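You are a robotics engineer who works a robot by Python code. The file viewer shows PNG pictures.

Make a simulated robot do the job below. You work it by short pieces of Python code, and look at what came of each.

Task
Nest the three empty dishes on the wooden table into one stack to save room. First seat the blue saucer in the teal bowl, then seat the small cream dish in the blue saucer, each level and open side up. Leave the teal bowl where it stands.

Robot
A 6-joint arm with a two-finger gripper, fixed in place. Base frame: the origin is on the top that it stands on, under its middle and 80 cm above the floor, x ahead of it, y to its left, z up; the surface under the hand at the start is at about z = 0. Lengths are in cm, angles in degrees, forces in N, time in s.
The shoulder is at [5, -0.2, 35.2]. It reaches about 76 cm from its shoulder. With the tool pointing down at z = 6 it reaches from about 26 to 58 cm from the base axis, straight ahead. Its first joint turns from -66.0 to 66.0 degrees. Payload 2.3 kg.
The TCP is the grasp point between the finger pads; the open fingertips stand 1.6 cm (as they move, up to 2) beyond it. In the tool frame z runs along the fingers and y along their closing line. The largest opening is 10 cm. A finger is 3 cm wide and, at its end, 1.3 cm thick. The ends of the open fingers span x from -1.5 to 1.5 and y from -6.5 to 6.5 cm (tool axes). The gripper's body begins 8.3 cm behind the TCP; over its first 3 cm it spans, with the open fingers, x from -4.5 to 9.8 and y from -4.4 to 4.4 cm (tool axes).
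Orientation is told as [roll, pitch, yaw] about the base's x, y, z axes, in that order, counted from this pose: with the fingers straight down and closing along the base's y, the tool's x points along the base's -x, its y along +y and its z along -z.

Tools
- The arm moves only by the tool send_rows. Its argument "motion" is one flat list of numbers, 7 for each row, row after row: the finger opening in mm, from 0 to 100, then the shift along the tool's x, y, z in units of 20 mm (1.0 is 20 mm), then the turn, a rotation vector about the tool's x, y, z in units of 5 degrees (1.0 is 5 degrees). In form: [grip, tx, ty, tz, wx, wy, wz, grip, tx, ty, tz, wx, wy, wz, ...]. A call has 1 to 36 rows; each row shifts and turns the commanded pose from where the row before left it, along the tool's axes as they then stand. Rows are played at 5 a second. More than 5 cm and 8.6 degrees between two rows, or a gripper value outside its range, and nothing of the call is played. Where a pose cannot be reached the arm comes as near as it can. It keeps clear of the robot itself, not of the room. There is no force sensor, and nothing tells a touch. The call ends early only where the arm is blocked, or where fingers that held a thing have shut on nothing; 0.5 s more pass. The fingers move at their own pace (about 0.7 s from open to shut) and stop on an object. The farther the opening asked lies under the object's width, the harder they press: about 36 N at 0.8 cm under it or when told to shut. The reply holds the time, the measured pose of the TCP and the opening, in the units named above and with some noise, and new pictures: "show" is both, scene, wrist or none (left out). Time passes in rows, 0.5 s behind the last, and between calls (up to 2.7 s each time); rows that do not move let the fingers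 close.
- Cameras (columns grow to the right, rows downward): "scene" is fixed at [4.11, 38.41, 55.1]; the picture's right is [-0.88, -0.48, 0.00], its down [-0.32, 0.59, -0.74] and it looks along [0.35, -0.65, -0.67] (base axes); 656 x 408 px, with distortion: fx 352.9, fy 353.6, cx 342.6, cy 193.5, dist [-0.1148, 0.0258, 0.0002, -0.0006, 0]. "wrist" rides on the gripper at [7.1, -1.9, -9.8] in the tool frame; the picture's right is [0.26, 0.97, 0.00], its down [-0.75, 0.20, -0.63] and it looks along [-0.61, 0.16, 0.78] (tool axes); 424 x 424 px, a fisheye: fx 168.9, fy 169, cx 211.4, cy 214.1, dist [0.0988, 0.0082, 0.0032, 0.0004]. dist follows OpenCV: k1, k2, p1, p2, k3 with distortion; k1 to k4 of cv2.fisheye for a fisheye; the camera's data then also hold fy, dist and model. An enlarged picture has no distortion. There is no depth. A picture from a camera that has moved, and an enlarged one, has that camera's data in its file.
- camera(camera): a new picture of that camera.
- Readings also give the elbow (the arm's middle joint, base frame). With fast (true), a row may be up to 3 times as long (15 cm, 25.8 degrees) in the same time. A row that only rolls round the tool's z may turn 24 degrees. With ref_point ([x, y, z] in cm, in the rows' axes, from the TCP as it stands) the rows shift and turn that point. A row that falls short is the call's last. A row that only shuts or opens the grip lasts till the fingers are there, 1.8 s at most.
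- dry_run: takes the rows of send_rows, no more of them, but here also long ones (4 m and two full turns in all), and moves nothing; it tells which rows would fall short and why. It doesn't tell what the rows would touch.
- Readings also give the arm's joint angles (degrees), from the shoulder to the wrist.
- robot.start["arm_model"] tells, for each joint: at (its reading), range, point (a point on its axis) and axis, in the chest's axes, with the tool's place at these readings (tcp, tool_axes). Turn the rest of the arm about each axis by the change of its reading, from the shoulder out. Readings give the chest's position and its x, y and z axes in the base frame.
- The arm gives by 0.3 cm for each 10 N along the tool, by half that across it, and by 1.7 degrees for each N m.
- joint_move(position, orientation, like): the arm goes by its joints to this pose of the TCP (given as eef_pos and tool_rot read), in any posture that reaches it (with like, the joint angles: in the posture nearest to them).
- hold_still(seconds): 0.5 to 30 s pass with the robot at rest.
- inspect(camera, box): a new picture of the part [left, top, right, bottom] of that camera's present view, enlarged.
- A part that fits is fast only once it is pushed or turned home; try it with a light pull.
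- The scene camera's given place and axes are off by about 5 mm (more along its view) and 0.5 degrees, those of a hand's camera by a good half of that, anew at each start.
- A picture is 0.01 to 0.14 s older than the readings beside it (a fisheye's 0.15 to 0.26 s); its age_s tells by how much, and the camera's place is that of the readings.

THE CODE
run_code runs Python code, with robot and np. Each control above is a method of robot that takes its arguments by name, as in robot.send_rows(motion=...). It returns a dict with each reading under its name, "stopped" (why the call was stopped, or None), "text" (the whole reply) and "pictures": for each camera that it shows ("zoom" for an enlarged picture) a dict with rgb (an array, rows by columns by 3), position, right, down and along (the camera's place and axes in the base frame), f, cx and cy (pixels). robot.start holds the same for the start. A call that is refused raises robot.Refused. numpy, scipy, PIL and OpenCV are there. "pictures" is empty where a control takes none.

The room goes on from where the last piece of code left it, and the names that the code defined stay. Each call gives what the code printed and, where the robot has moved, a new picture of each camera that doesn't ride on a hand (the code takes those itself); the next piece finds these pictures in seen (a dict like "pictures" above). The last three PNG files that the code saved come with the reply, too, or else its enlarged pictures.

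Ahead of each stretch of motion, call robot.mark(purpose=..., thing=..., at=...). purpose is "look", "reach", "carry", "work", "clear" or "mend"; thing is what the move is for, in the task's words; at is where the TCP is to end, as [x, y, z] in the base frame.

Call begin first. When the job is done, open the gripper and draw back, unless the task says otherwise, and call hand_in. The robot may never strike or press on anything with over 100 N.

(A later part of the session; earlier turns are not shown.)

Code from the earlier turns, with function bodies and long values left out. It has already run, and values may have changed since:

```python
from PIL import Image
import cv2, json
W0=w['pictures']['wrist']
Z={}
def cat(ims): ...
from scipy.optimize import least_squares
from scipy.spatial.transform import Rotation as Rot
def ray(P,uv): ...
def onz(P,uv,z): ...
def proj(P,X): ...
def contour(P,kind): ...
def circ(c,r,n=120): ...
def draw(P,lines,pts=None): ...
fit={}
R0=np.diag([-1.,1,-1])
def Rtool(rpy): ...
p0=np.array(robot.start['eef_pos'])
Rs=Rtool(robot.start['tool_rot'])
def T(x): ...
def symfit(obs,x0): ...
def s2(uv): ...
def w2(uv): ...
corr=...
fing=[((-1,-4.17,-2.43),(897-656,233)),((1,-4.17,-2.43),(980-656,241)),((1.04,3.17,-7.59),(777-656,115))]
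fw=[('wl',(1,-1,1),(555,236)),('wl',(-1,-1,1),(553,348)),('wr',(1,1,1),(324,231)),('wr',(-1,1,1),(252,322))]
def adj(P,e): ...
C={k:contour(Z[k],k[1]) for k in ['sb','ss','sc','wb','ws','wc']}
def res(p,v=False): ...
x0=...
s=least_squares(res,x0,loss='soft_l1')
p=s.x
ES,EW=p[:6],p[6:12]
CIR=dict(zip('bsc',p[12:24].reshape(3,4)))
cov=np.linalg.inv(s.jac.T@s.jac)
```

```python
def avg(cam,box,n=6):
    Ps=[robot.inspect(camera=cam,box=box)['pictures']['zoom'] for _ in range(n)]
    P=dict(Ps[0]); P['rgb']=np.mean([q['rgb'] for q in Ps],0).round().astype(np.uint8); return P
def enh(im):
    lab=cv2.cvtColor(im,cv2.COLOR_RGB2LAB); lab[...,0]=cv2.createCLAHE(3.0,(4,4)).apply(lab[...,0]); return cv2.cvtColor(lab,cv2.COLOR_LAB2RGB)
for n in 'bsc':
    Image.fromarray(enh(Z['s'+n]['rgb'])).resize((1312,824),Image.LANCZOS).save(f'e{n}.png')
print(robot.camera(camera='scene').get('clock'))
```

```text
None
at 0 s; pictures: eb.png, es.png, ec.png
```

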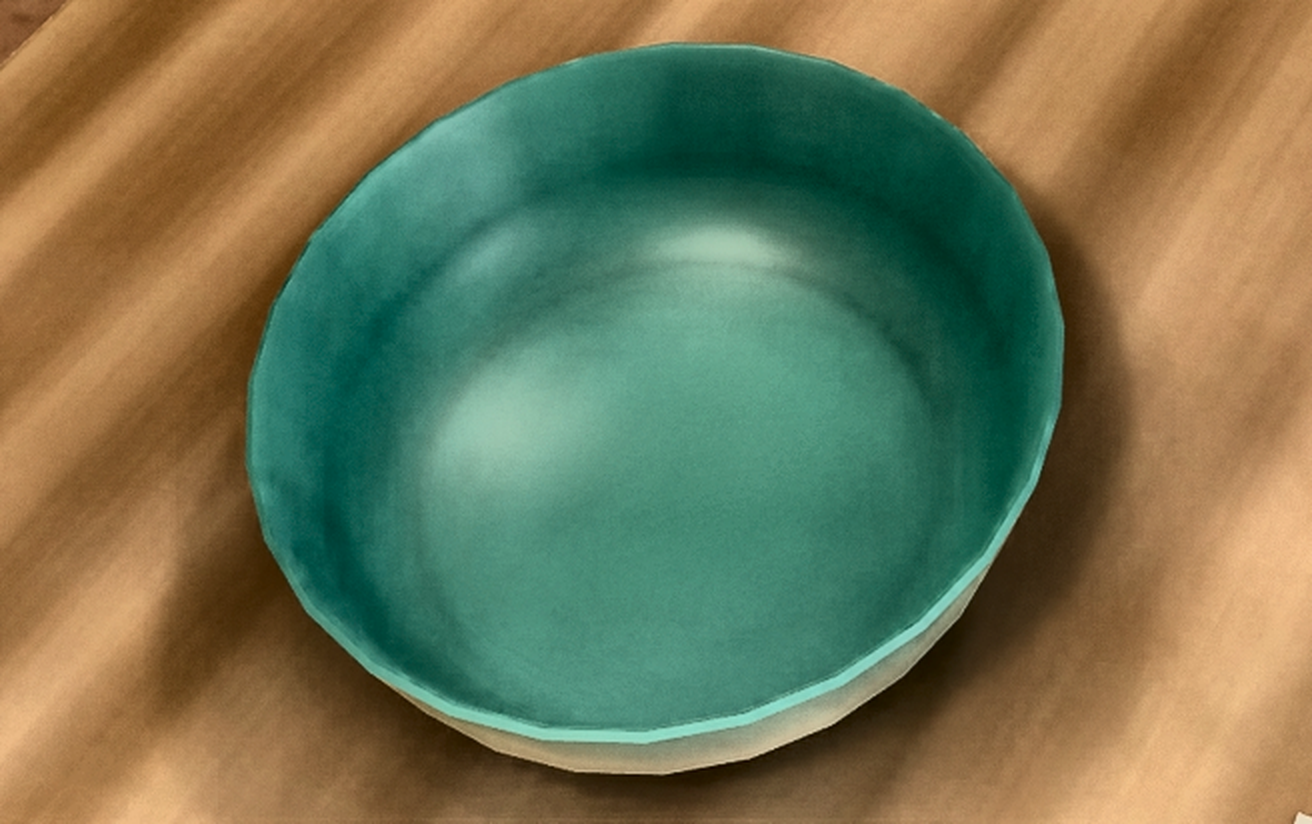

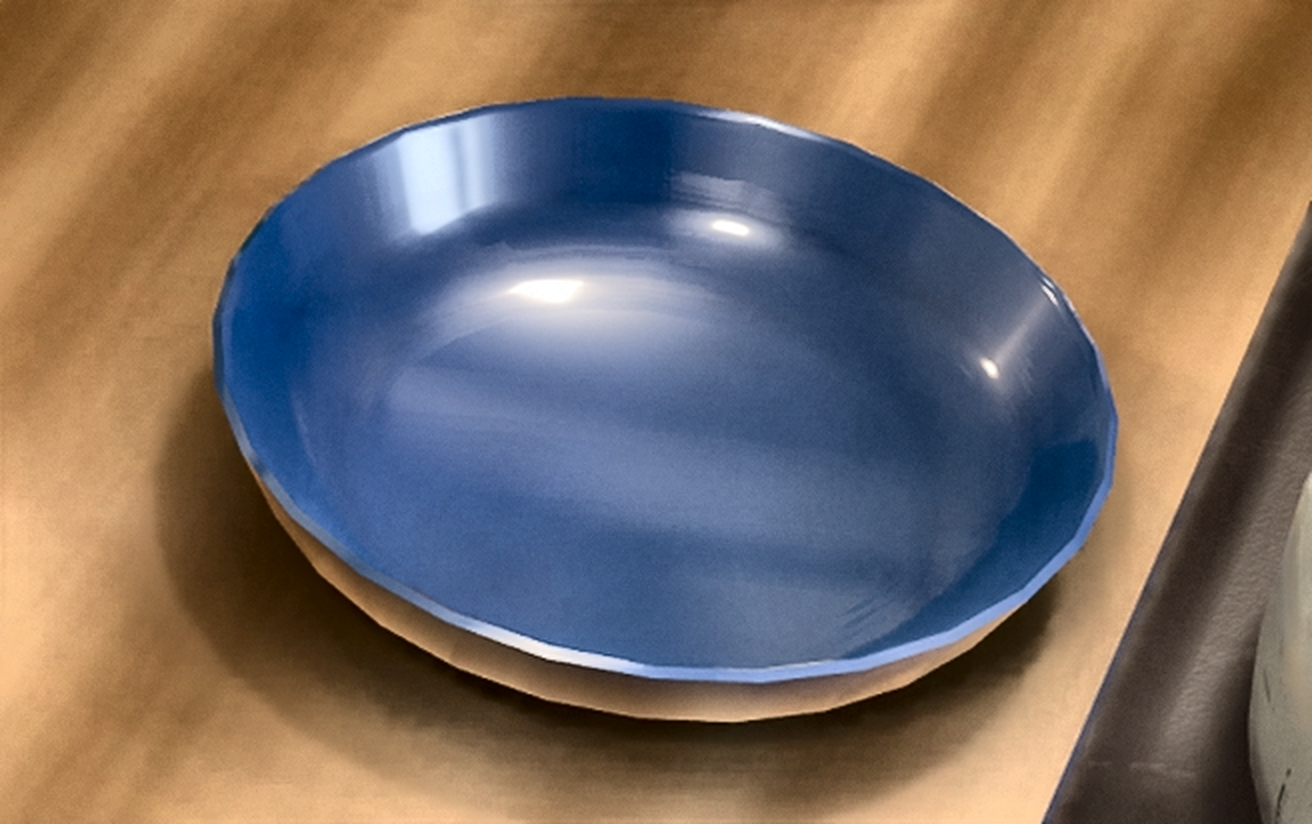

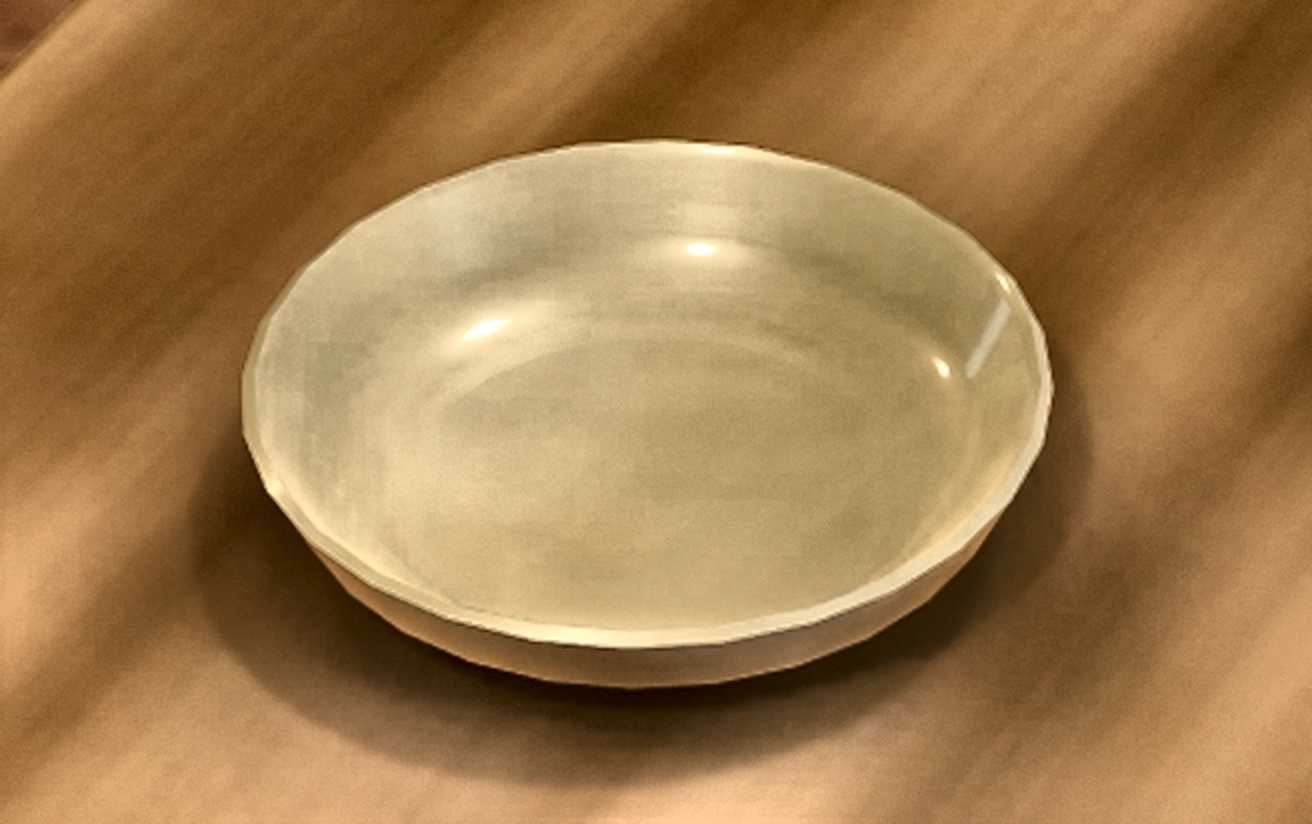

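```python
def ring(n,pts,P=None,c=None):
    P=adj(Z['s'+n],ES) if P is None else P; c=CIR[n] if c is None else c
    s=least_squares(lambda p:np.linalg.norm(onz(P,s2(pts),p[1])[:,:2]-c[:2],axis=1)-p[0],[c[3]-1,1])
    q=onz(P,s2(pts),s.x[1])[:,:2]-c[:2]
    return s.x.round(2),s.fun.round(2),np.degrees(np.arctan2(q[:,1],q[:,0])).round(1)
print('bowl rim vert',ring('b',[(247,468),(264,541),(304,608),(366,665),(446,709),(541,738),(645,744),(749,725),(845,685),(926,627),(988,562),(1035,486),(1061,404),(1065,325)]))
print('bowl out',ring('b',[(497,751),(577,772),(663,775),(750,758),(831,726),(902,679),(959,619)]))
print('bowl in mid',ring('b',[(330,450),(350,365),(400,295),(470,225),(560,183),(700,163),(800,172),(900,210),(965,280),(990,370),(345,560)]))
print('bowl floor',ring('b',[(420,520),(430,420),(500,330),(600,278),(700,260),(800,272),(900,340),(935,440),(925,530),(460,650)]))
print('saucer rim',ring('s',[(214,321),(218,388),(246,458),(298,524),(371,582),(461,629),(561,662),(667,680),(770,682),(868,670),(955,642),(1027,599),(1079,546),(1110,484),(1117,418),(1101,350)]))
print('saucer out',ring('s',[(316,570),(379,623),(457,667),(545,699),(640,718),(734,722),(823,711),(904,686),(972,647)]))
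print('saucer in mid',ring('s',[(297,400),(320,310),(420,237),(500,215),(600,205),(750,215),(900,275),(990,360),(1025,450),(1000,540),(930,610)]))
print('cream rim',ring('c',[(243,376),(243,432),(267,491),(313,544),(380,588),(460,622),(553,642),(649,649),(746,640),(837,617),(917,582),(983,535),(1029,480),(1052,420),(1051,362)]))
print('cream out',ring('c',[(342,584),(400,628),(470,661),(550,681),(636,689),(720,684),(801,665),(873,634),(933,595)]))
print('cream in mid',ring('c',[(335,430),(370,340),(450,280),(560,243),(680,232),(800,255),(900,305),(965,380),(965,460)]))
print('cream floor',ring('c',[(440,412),(500,368),(570,343),(650,335),(730,342),(800,365)]))
```

```text
bowl rim vert (array([8.48, 5.12]), array([-0.02,  0.01, -0.01, -0.07, -0.08, -0.02,  0.03,  0.04,  0.04,
       -0.  , -0.01,  0.01,  0.02,  0.04]), array([  46.2,   58.2,   70.4,   83.1,   96. ,  109.4,  122.7,  135.8,
        148.8,  161.6,  173.8, -173.3, -160. , -147.1]))
bowl out (array([7.66, 2.15]), array([-0.02, -0.01,  0.  , -0.01,  0.01,  0.03,  0.01]), array([ 97.2, 109.9, 122.7, 135.5, 148.1, 160.7, 173.5]))
bowl in mid (array([7.17, 2.63]), array([ 0.08,  0.18,  0.06,  0.16, -0.01, -0.24, -0.13,  0.09,  0.03,
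       -0.22,  0.01]), array([  33.3,   16.6,    1.1,  -17. ,  -34.7,  -61.3,  -80.8, -101.9,
       -121.6, -141.4,   55. ]))
bowl floor (array([5.74, 0.64]), array([-0.08,  0.17,  0.13, -0.06, -0.11, -0.01,  0.03, -0.12, -0.12,
        0.17]), array([  39.8,   15. ,  -11.1,  -36.6,  -60.5,  -84.9, -115.9, -143.9,
       -166.7,   73.1]))
saucer rim (array([6.98, 2.58]), array([-0.02, -0.03, -0.02, -0.  ,  0.01,  0.01,  0.01,  0.  , -0.  ,
        0.02,  0.01, -0.01, -0.02, -0.01,  0.  ,  0.04]), array([  17.6,   31. ,   44.7,   58.1,   71.3,   84.4,   97.1,  109.8,
        122.1,  134.4,  146.9,  159.7,  172.5, -174.4, -161.3, -148. ]))
saucer out (array([6.29, 1.1 ]), array([-0.  , -0.01, -0.01, -0.  ,  0.01,  0.01,  0.01,  0.01,  0.  ]), array([ 55.9,  69.1,  82.3,  95.2, 108.2, 120.8, 133.5, 146.4, 159.7]))
saucer in mid (array([5.65, 1.53]), array([-0.11, -0.02, -0.11, -0.2 , -0.2 ,  0.08,  0.23,  0.2 ,  0.16,
        0.01, -0.05]), array([  22.3,   -1.4,  -28.6,  -44.3,  -62.3,  -87.5, -114.1, -137.4,
       -158.8,  178.7,  157.3]))
cream rim (array([5.01, 1.91]), array([-0.02, -0.01, -0.02, -0.02, -0.05, -0.03, -0.03,  0.01,  0.01,
        0.02,  0.03,  0.04,  0.04,  0.03, -0.  ]), array([  26. ,   38.7,   52.4,   65.9,   79.5,   93. ,  106.5,  119.6,
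        132.8,  145.9,  159. ,  172.4, -174.1, -160.5, -147.4]))
cream out (array([4.42, 0.77]), array([ 0.01, -0.02, -0.01, -0.01,  0.  ,  0.02,  0.01, -0.01,  0.01]), array([ 61.8,  76.3,  90.1, 103.7, 117.3, 130.4, 143.7, 157.1, 170.4]))
cream in mid (array([3.96, 1.22]), array([-0.09, -0.01, -0.01, -0.02,  0.03, -0.01,  0.01,  0.09,  0.02]), array([  28.5,    1.5,  -21.2,  -44.2,  -66.7,  -90.2, -114.1, -138.9,
       -161.6]))
cream floor (array([3.08, 0.26]), array([-0.  ,  0.02,  0.02, -0.01, -0.01, -0.01]), array([ -1.3, -22.7, -41.6, -60.8, -80.3, -99.4]))
at 0 s; pictures: none, as the robot has not moved
```

```python
from scipy.spatial.transform import Slerp
from scipy.interpolate import CubicSpline, BSpline
def er(phi): return np.array([np.cos(np.radians(phi)),np.sin(np.radians(phi)),0])
ez=np.array([0,0,1.])
def Rg(phi,th):  # tool +y points outward at azimuth phi; hand leans outward by th
    return Rot.from_euler('z',phi-90,degrees=True).as_matrix()@Rot.from_euler('x',-th,degrees=True).as_matrix()@R0
cmd={'p':np.array([30.67,-1.10,31.22]),'R':R0.copy(),'g':100.}
def rows_for(path):
    p,R=cmd['p'],cmd['R']; out=[]
    for q,Q,g in path:
        out+= [float(g),*(R.T@(q-p)/2),*(np.degrees(Rot.from_matrix(R.T@Q).as_rotvec())/5)]
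        p,R=q,Q
    return [float(round(x,5)) for x in out]
def bez(ctrl,s):
    c=np.array(ctrl,float)
    while len(c)>1: c=c[:-1]*(1-s)+c[1:]*s
    return c[0]
def plan(ctrl,R1,g1,n,start=None,rwin=(0,1),gwin=(0,1)):
    p,R,g=start if start else (cmd['p'],cmd['R'],cmd['g'])
    ctrl=[p]+list(ctrl); ss=np.linspace(0,1,400); P=np.array([bez(ctrl,s) for s in ss])
    L=np.r_[0,np.cumsum(np.linalg.norm(np.diff(P,axis=0),axis=1))]; L=L/max(L[-1],1e-9)
    sl=Slerp([0,1],Rot.from_matrix([R,R1])); out=[]
    def win(u,w):
        x=np.clip((u-w[0])/(w[1]-w[0]),0,1); return x
    for t in np.arange(1,n+1)/n:
        u=3*t*t-2*t**3
        out.append((bez(ctrl,np.interp(u,L,ss)),sl(win(u,rwin)).as_matrix(),g+(g1-g)*win(u,gwin)))
    return out
def go(path,show='none'):
    global last
    last=robot.send_rows(motion=rows_for(path),show=show)
    cmd['p'],cmd['R'],cmd['g']=path[-1]
    print(last['stopped'],last['text'].replace('\n',' | ')[:260])
    print('cmd',cmd['p'].round(2),Rot.from_matrix(cmd['R']@R0).as_euler('xyz',degrees=True).round(1))
    return last
def dry(path): print(robot.dry_run(motion=rows_for(path))['text'])
PHI=30
cs=np.array([*CIR['s'][:2],0])
Rgs=Rg(PHI,15); print(Rgs.round(2))
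pinch=cs+6.5*er(PHI)+1.8*ez
grasp=pinch-1.1*Rgs[:,2]
pre=grasp-5.5*Rgs[:,2]
path=plan([pre-6*Rgs[:,2]],Rgs,26,14)
dry(path+plan([grasp],Rgs,26,4,start=path[-1]))
print(pre,grasp)
```

```text
[[-0.5   0.84 -0.22]
 [ 0.87  0.48 -0.13]
 [ 0.   -0.26 -0.97]]
every row is in reach
[ 24.59947244 -19.37221122   8.17511045] [ 23.36668116 -20.0839636    2.86251841]
at 0 s; pictures: scene
```

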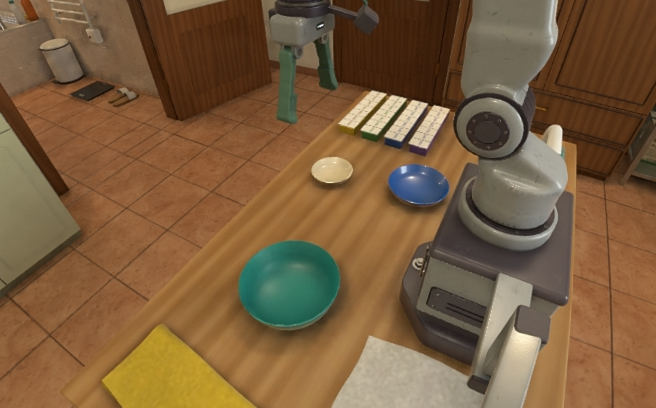

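```python
robot.mark(purpose='reach',thing='blue saucer',at=[float(x) for x in grasp.round(1)])
r=go(path,'wrist')
W1=robot.camera(camera='wrist')['pictures']['wrist']
Image.fromarray(W1['rgb']).resize((848,848),Image.LANCZOS).save('w1.png')
Z['s1']=robot.inspect(camera='scene',box=[335,105,465,215])['pictures']['zoom']
Image.fromarray(Z['s1']['rgb']).resize((1312,824),Image.LANCZOS).save('s1.png')
Z['w1']=robot.inspect(camera='wrist',box=[140,140,280,280])['pictures']['zoom']
Image.fromarray(Z['w1']['rgb']).resize((848,848),Image.LANCZOS).save('w1z.png')
```

```text
None clock: 3.4 | eef_pos: [25.93, -18.71, 13.84] | tool_rot: [-15.2, 0.0, -60.1] | finger_gap: 2.67 | joint angles: [27.3, 37.9, 0.0, 125.7, -28.3, 27.7, 59.3] | elbow: [22.51, -11.52, 56.78] | joints allow a turn about the tool's z of: [110.0, -230.0] | chest pos
cmd [ 25.94 -18.6   13.97] [-15.   0. -60.]
at 3 s; pictures: scene, w1.png, s1.png, w1z.png
```

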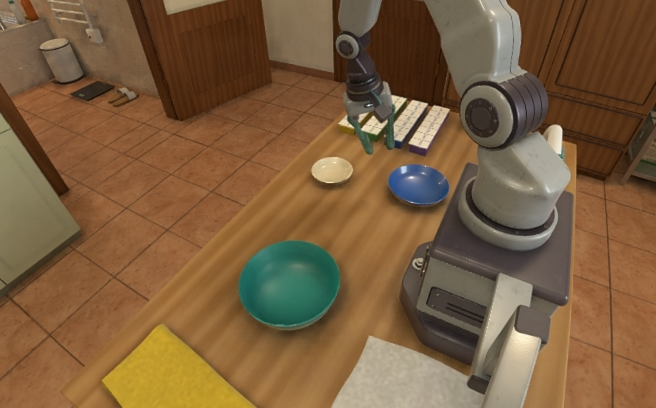

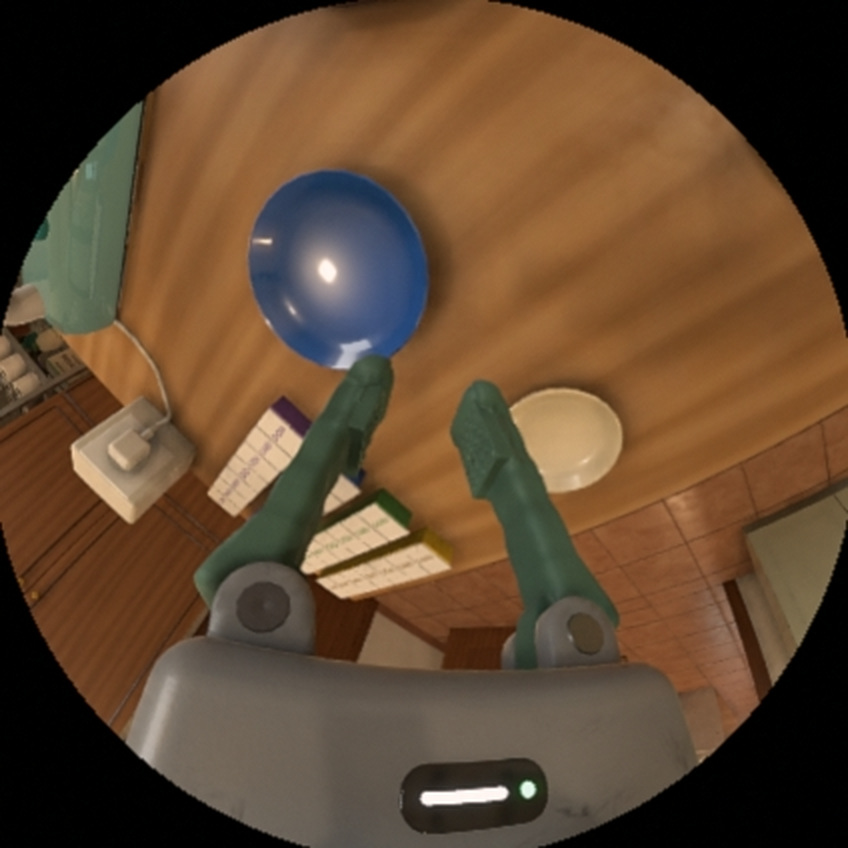

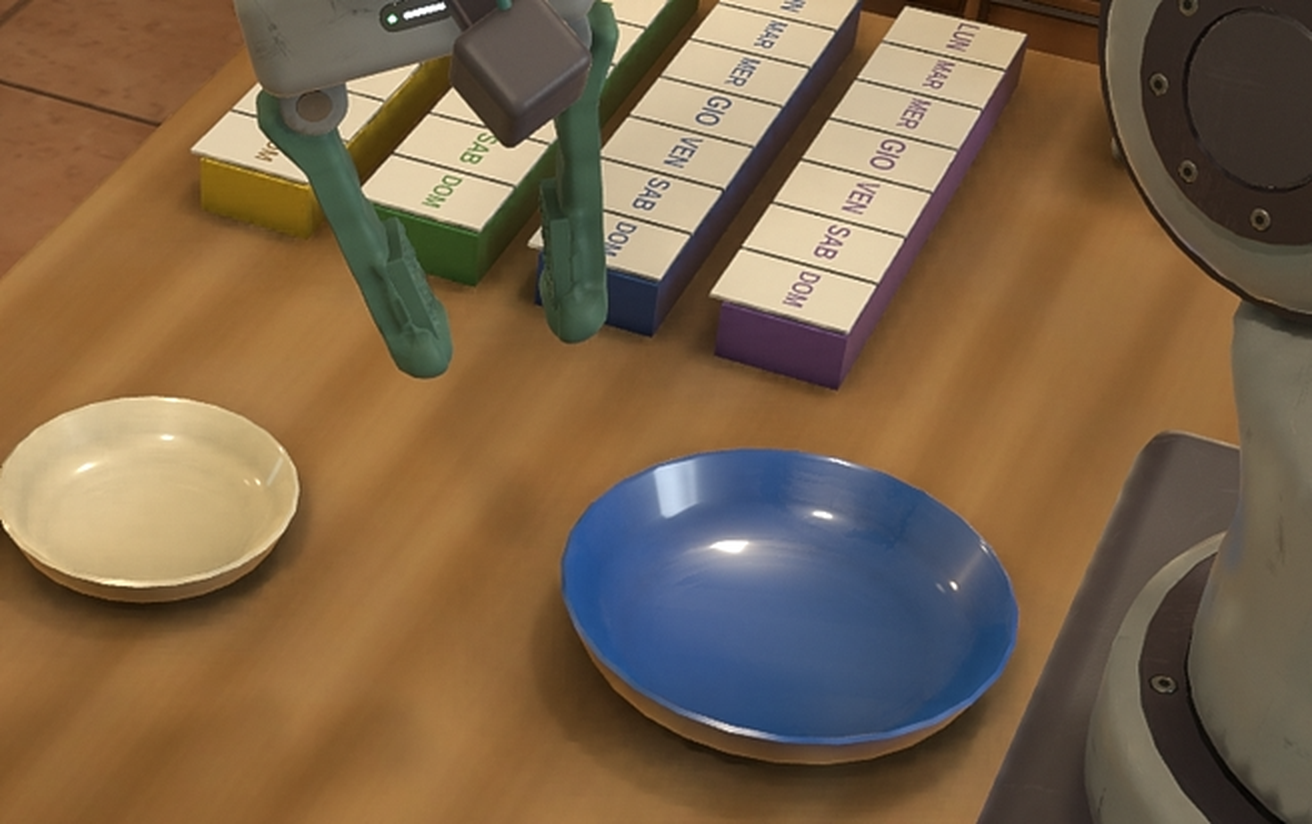

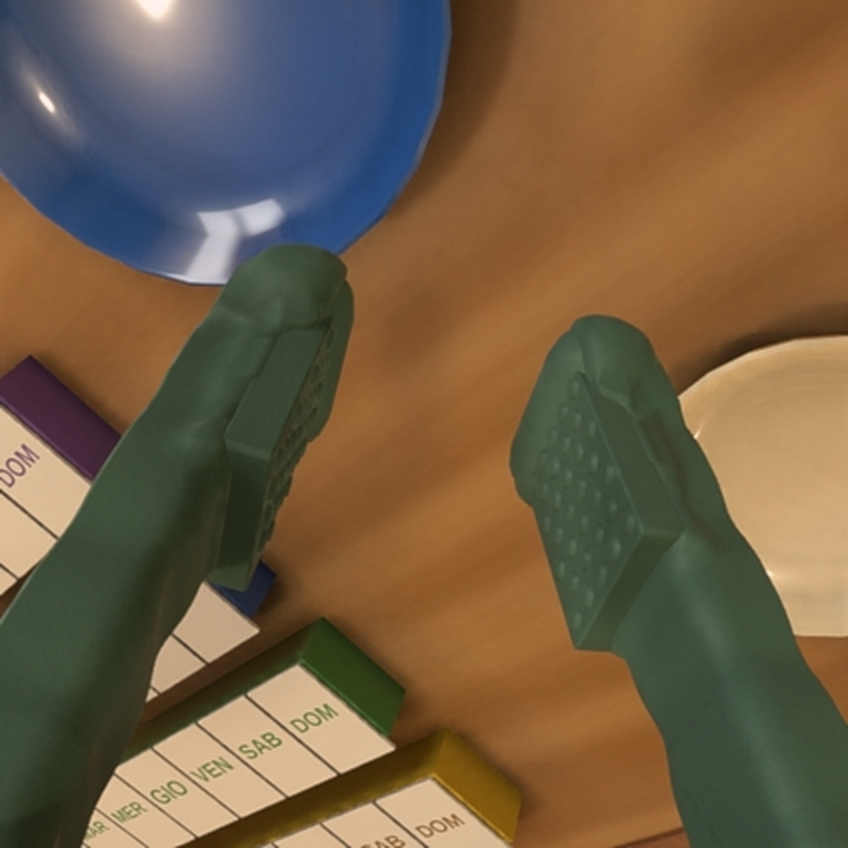

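```python
def pose(): return np.array(last['eef_pos']),Rtool(last['tool_rot'])
p_start,R_start=p0.copy(),Rs.copy()
p0,Rs=pose()
Z['w1a']=adj(Z['w1'],EW)
print('pad top',symfit([('w1a',(1,-1,1),(268,458)),('w1a',(-1,-1,1),(245,590)),('w1a',(1,1,1),(643,531)),('w1a',(-1,1,1),(578,648))],[1,2,-1]))
print('pad low',symfit([('w1a',(1,-1,1),(328,322)),('w1a',(1,1,1),(582,370))],[1,2,1]))
print('tip',symfit([('w1a',(1,-1,1),(347,280)),('w1a',(1,1,1),(575,325))],[1,2,1]))
Z['w1s']=robot.inspect(camera='wrist',box=[115,78,225,188])['pictures']['zoom']
Z['w1c']=robot.inspect(camera='wrist',box=[245,182,320,257])['pictures']['zoom']
ims=[]
for n in 'sc':
    P=adj(Z['w1'+n],EW); c=contour(P,n)
    for z in (CIR[n][2]-.3,CIR[n][2],CIR[n][2]+.3):
        q=onz(P,c,z)[:,:2]
        t=least_squares(lambda p:np.linalg.norm(q-p[:2],axis=1)-p[2],CIR[n][[0,1,3]],loss='cauchy',f_scale=0.03)
        print(n,round(z,2),t.x.round(2),np.median(abs(t.fun)).round(3))
    ims.append(draw(P,[circ(CIR[n][:3],CIR[n][3])]))
Image.fromarray(cat(ims)).resize((1696,848),Image.LANCZOS).save('m1.png')
Z['s1f']=robot.inspect(camera='scene',box=[345,112,410,160])['pictures']['zoom']
Image.fromarray(Z['s1f']['rgb']).resize((1312,824),Image.LANCZOS).save('m2.png')
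```

```text
pad top (array([ 0.99,  1.99, -2.62]), array([ 0.6, -0.5, -1.5, -0.6, -0.5,  0.8, -0.9,  0.3]))
pad low (array([1.03, 1.64, 0.14]), array([ 0.6, -2.4, -0.6,  2.5]))
tip (array([1.32, 1.51, 0.73]), array([ 0.5, -2.1, -0.5,  2.2]))
s 2.28 [ 17.15 -23.83   7.07] 0.016
s 2.58 [ 17.24 -23.67   6.97] 0.016
s 2.88 [ 17.32 -23.51   6.87] 0.016
c 1.62 [ 37.98 -19.55   4.85] 0.27
c 1.92 [ 37.78 -19.45   4.79] 0.266
c 2.22 [ 37.58 -19.35   4.72] 0.263
at 3 s; pictures: m1.png, m2.png
```

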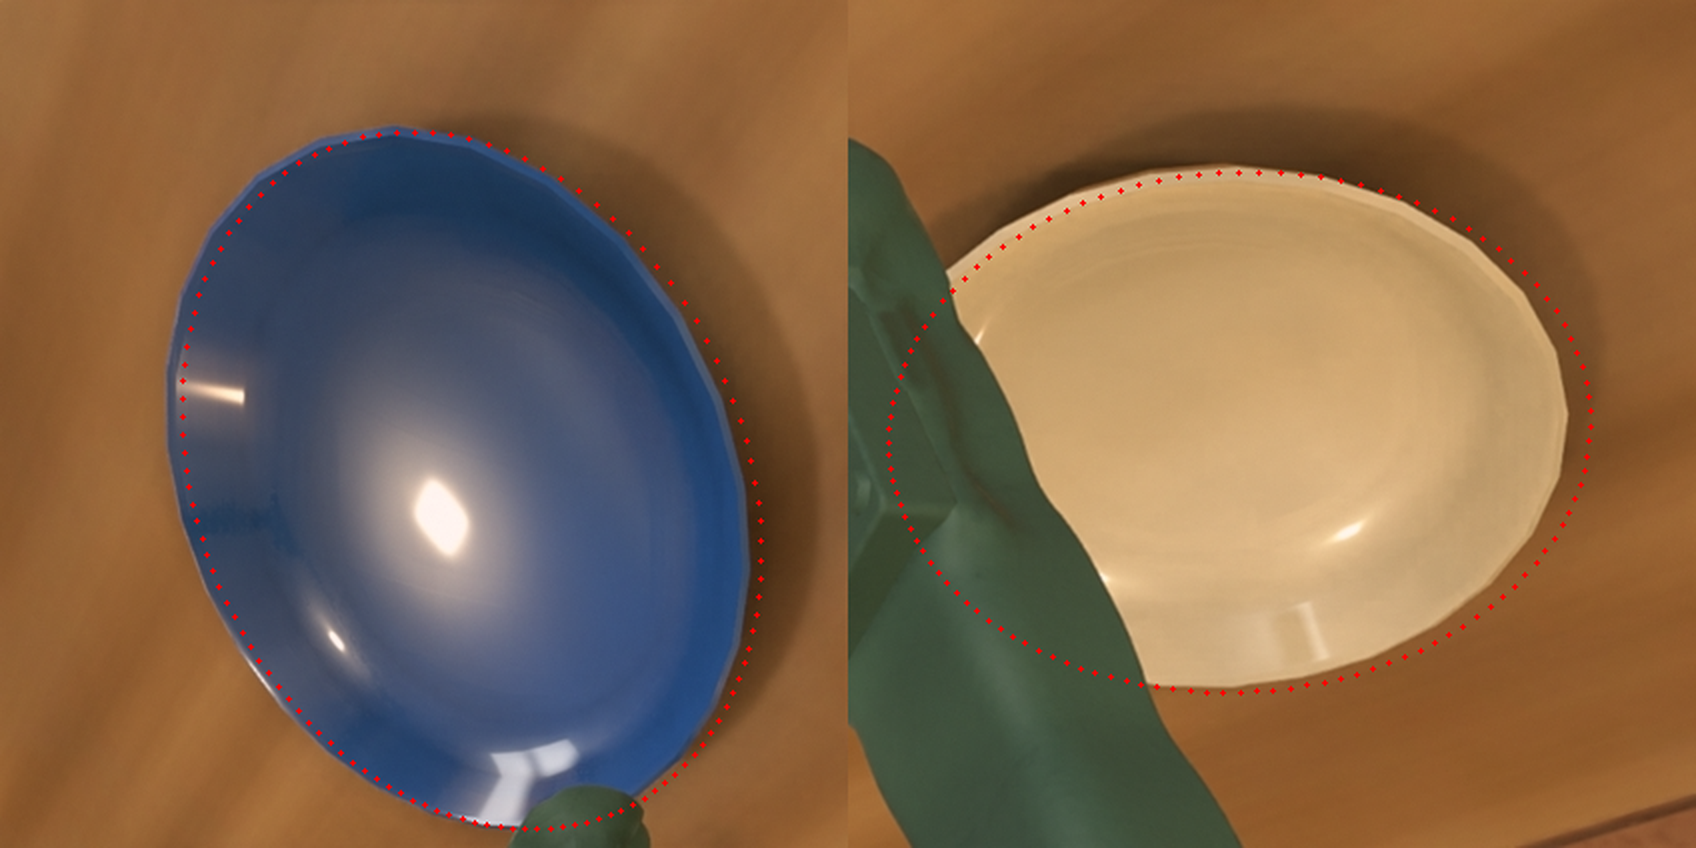

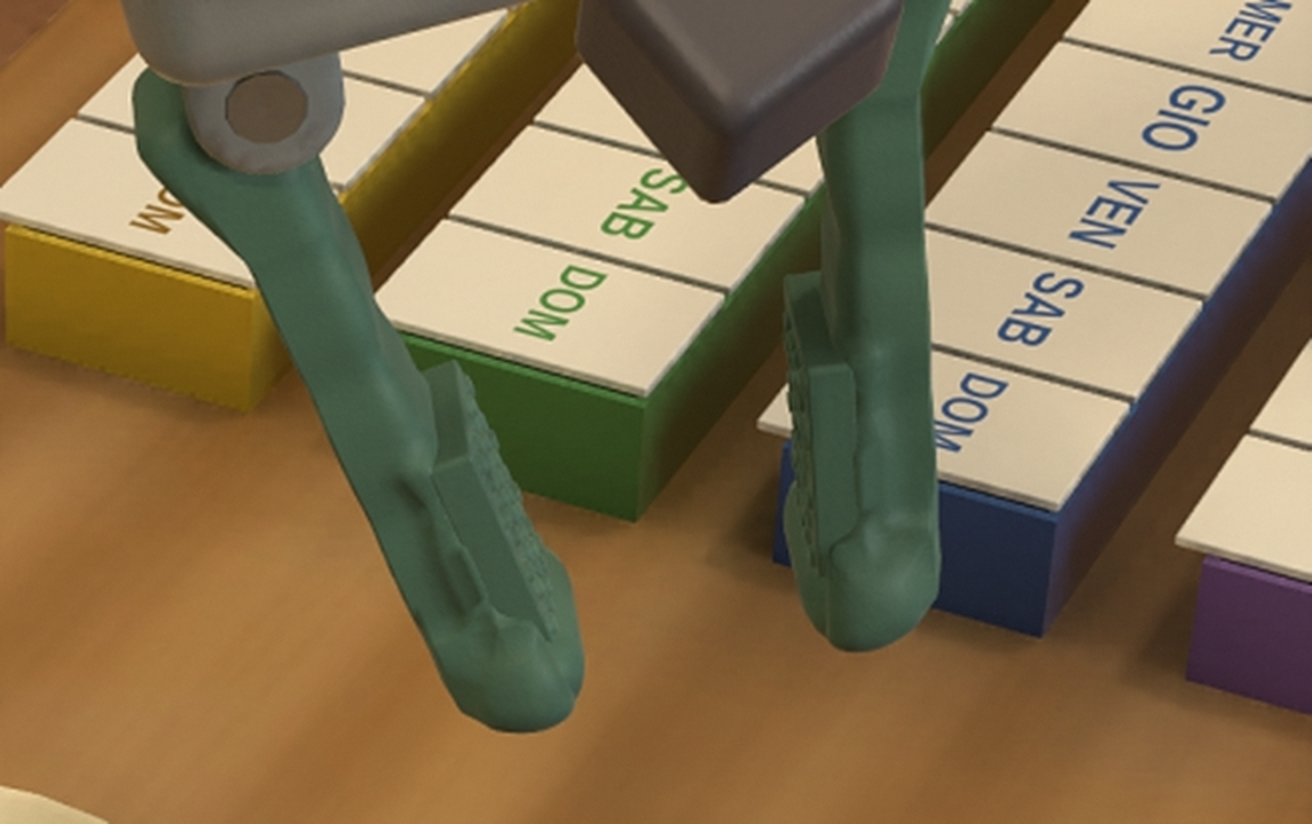

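```python
def camtool(P,p,R): return (R.T@(P['position']-p)).round(2)
print(camtool(W0,p_start,R_start),camtool(W1,p0,Rs),camtool(Z['w1s'],p0,Rs))
cs=np.array([17.29,-23.58,0])
Rgs=Rg(PHI,22)
pinch=cs+6.45*er(PHI)+1.87*ez
grasp=pinch-1.1*Rgs[:,2]
path=plan([grasp-4*Rgs[:,2],grasp],Rgs,20,8,rwin=(0,0.7),gwin=(0,0.3))
dry(path)
robot.mark(purpose='reach',thing='blue saucer',at=[float(x) for x in grasp.round(1)])
r=go(path)
def zoom(cam,box,name=None,sc=2):
    P=robot.inspect(camera=cam,box=box)['pictures']['zoom']
    if name: Image.fromarray(P['rgb']).resize((P['rgb'].shape[1]*sc,P['rgb'].shape[0]*sc),Image.LANCZOS).save(name)
    return adj(P,ES if cam=='scene' else EW)
S2=zoom('scene',[355,140,460,212],'s2.png')
W2=zoom('wrist',[150,130,280,260],'w2.png')
W2b=zoom('wrist',[70,90,260,280],'w2b.png')
```

```text
[ 7.06 -1.98 -9.61] [ 7.01 -1.93 -9.76] [ 7.01 -1.93 -9.76]
every row is in reach
None clock: 5.5 | eef_pos: [23.16, -20.28, 2.84] | tool_rot: [-21.9, 0.1, -60.2] | finger_gap: 1.97 | joint angles: [28.4, 61.7, 0.0, 120.1, -61.9, 21.0, 94.0] | elbow: [28.63, -15.32, 46.75] | joints allow a turn about the tool's z of: [80.0, -260.0] | chest posit
cmd [ 23.23 -20.15   2.89] [-22.   0. -60.]
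at 6 s; pictures: scene, s2.png, w2.png, w2b.png
```

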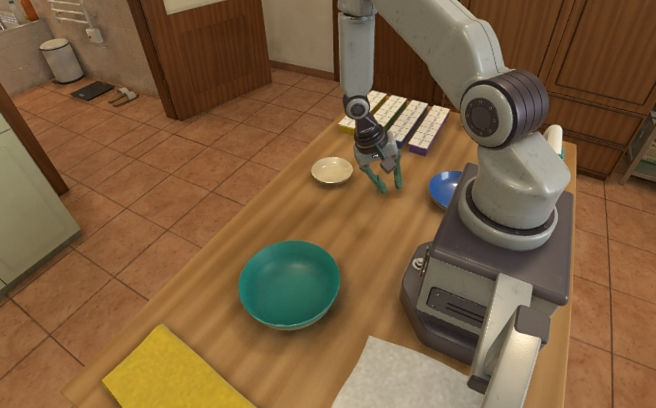

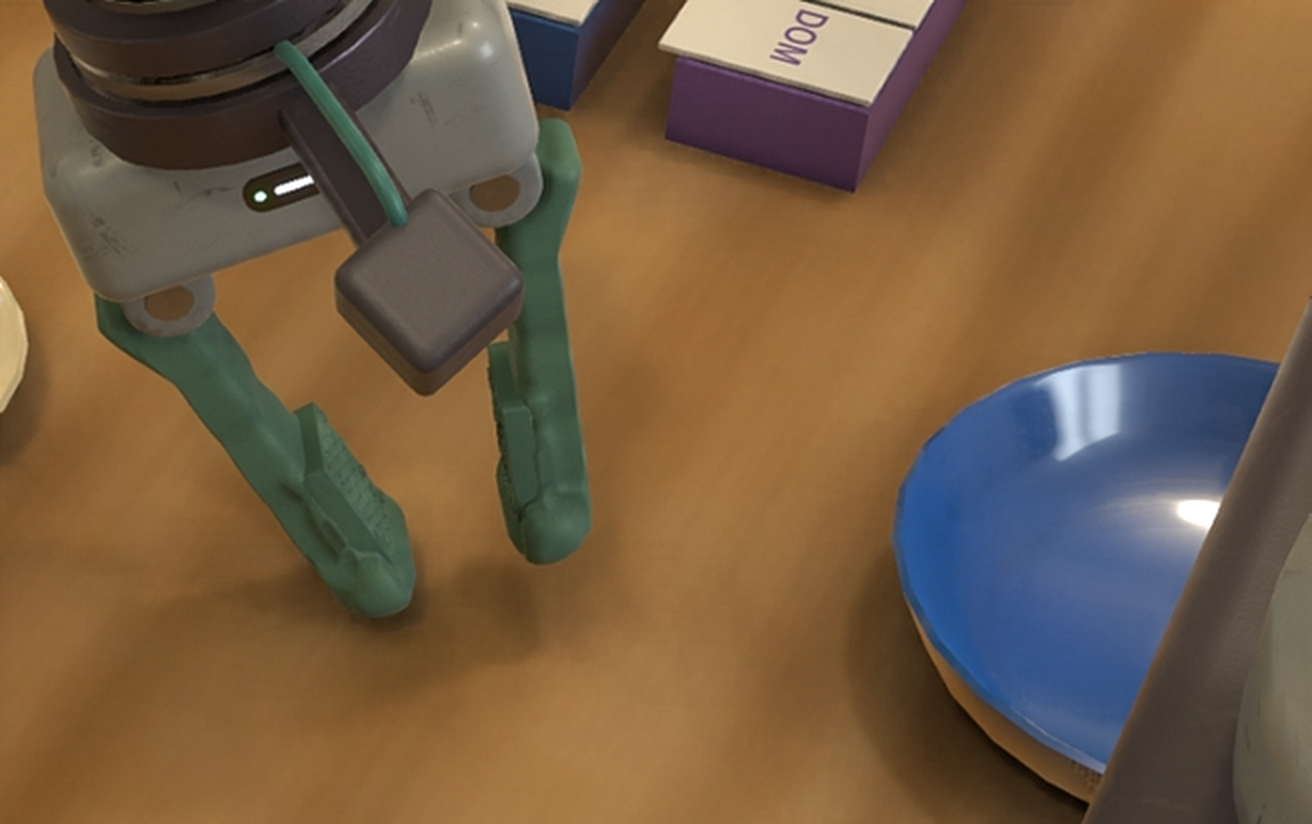

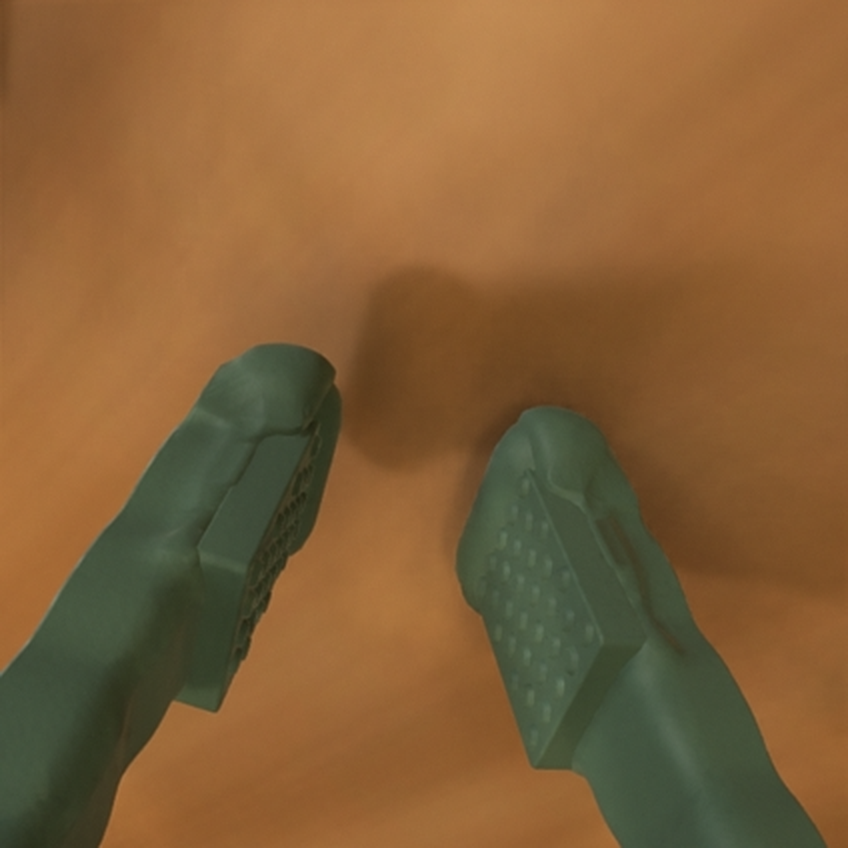

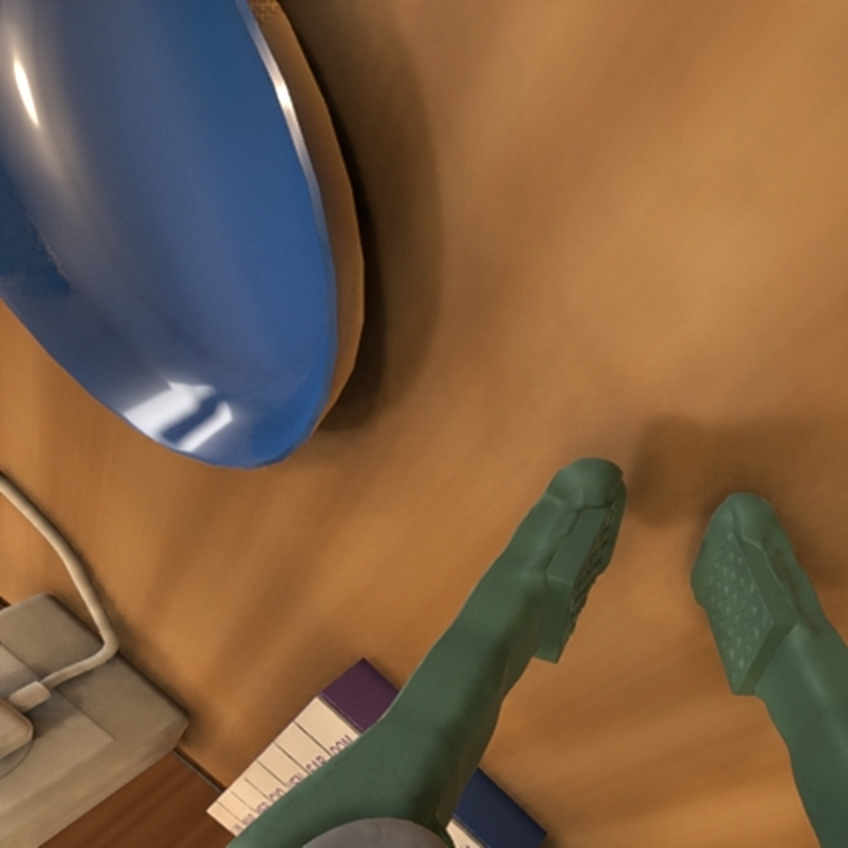

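```python
print(last['text'])
for q,Q,g in path:
    tip=q+1.1*Q[:,2]-cs
    print(round(tip@er(PHI),2),round(tip@er(PHI+90),2),round(tip[2],2),round(g,1))
W2f=adj(robot.camera(camera='wrist')['pictures']['wrist'],EW)
old=circ([17.29,-23.58,2.58],6.96)
Image.fromarray(draw(W2f,[old])).resize((848,848),Image.LANCZOS).save('w2f.png')
S2b=zoom('scene',[365,150,475,220])
W2c=zoom('wrist',[30,70,160,200])
def fitrim(P,n,z,c0,sel=None):
    c=contour(P,n); h,w=P['rgb'].shape[:2]
    c=c[(c[:,0]>2)&(c[:,1]>2)&(c[:,0]<w-3)&(c[:,1]<h-3)]
    if sel is not None: c=c[sel(c)]
    q=onz(P,c,z)[:,:2]
    t=least_squares(lambda p:np.linalg.norm(q-p[:2],axis=1)-p[2],c0,loss='soft_l1',f_scale=0.03)
    print(n,z,t.x.round(2),np.median(abs(t.fun)).round(3)); return t.x
a=fitrim(W2c,'s',2.58,[9,-25,7])
b=fitrim(S2b,'s',2.58,[9,-25,7],sel=lambda c:abs(np.linalg.norm(onz(S2b,c,2.58)[:,:2]-a[:2],axis=1)-a[2])<0.5)
new=circ([*a[:2],2.58],a[2])
Image.fromarray(cat([draw(S2b,[old,new]),draw(W2c,[new])])).resize((2160,848),Image.LANCZOS).save('m3.png')
Image.fromarray(draw(W2,[old])).resize((848,848),Image.LANCZOS).save('m4.png')
```

```text
clock: 5.5
eef_pos: [23.16, -20.28, 2.84]
tool_rot: [-21.9, 0.1, -60.2]
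finger_gap: 1.97
joint angles: [28.4, 61.7, 0.0, 120.1, -61.9, 21.0, 94.0]
elbow: [28.63, -15.32, 46.75]
joints allow a turn about the tool's z of: [80.0, -260.0]
chest position: [0.06, 0.13, 35.16]
chest axes: [[1.0, 0.0, 0.0], [0.0, 1.0, 0.0], [0.0, 0.0, 1.0]]
9.59 -0.01 12.43 25.1
9.28 -0.01 11.16 22.9
8.82 -0.01 9.37 20.0
8.25 -0.0 7.34 20.0
7.64 -0.0 5.32 20.0
7.07 -0.0 3.56 20.0
6.63 -0.0 2.33 20.0
6.45 0.0 1.87 20.0
s 2.58 [  8.39 -25.47   6.88] 0.029
s 2.58 [  8.41 -25.55   6.94] 0.013
at 6 s; pictures: w2f.png, m4.png
```

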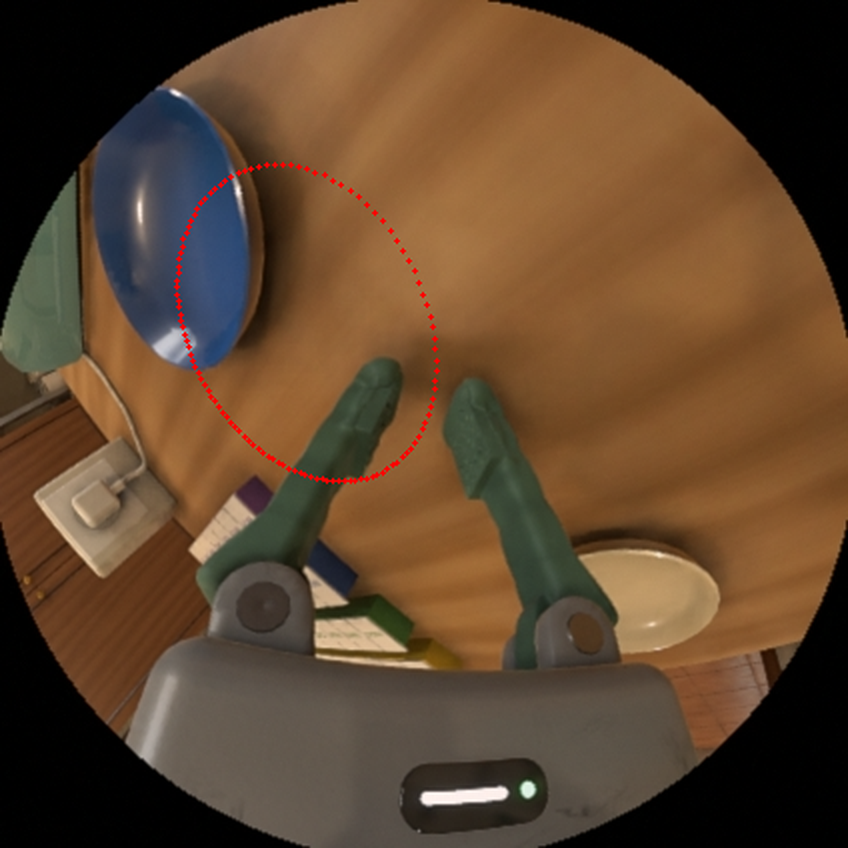

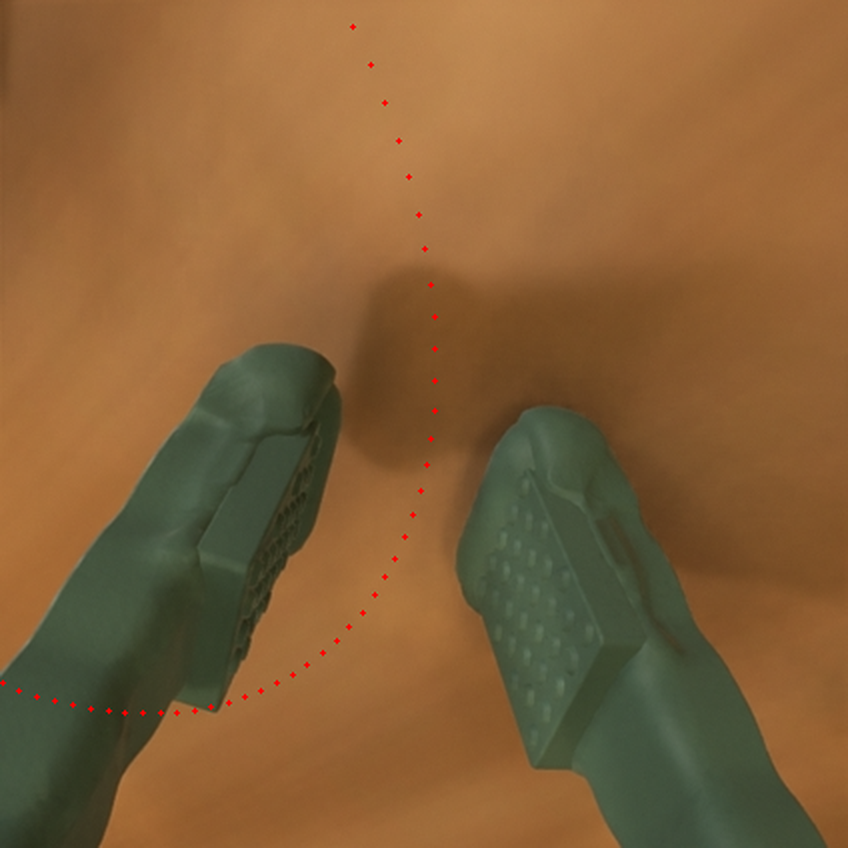

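View /workdir/runs/start0/m3.png

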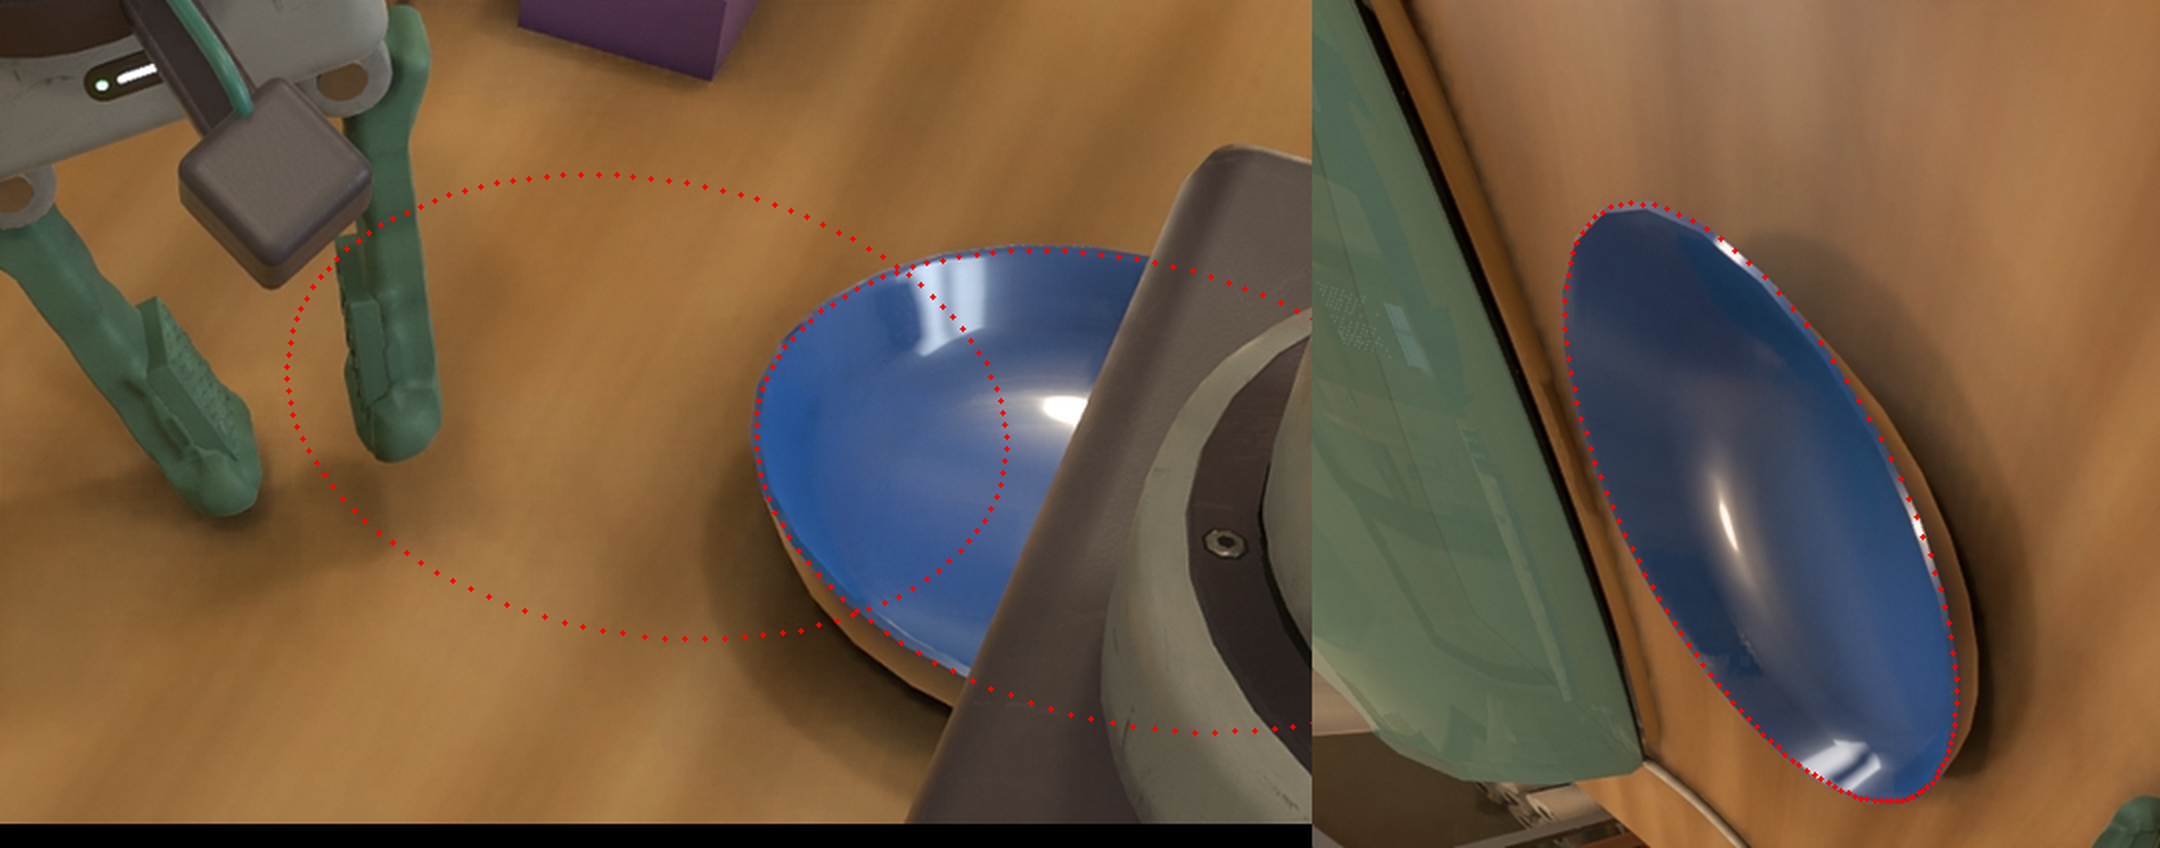

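```python
def topview(P,z=0,xr=(-20,35),yr=(-55,5),s=14):
    xs=np.arange(xr[1],xr[0],-1/s); ys=np.arange(yr[1],yr[0],-1/s)
    X,Y=np.meshgrid(xs,ys,indexing='ij'); uv=proj(P,np.stack([X.ravel(),Y.ravel(),np.full(X.size,z)],1)).reshape(*X.shape,2).astype(np.float32)
    im=cv2.remap(P['rgb'],uv[...,0],uv[...,1],cv2.INTER_CUBIC)
    for x in range(xr[0],xr[1],5):
        v=int((xr[1]-x)*s); cv2.line(im,(0,v),(im.shape[1],v),(90,90,90),1); cv2.putText(im,f'x{x}',(2,v-2),0,0.4,(255,255,255))
    for y in range(yr[0],yr[1],5):
        u=int((yr[1]-y)*s); cv2.line(im,(u,0),(u,im.shape[0]),(90,90,90),1); cv2.putText(im,f'y{y}',(u+2,12),0,0.4,(255,255,255))
    return im
Image.fromarray(topview(adj(W1,EW))).save('t1.png')
Image.fromarray(topview(W2f)).save('t2.png')
Wd=zoom('wrist',[20,90,80,200],'t3.png')
```

```text
at 6 s; pictures: t1.png, t2.png, t3.png
```

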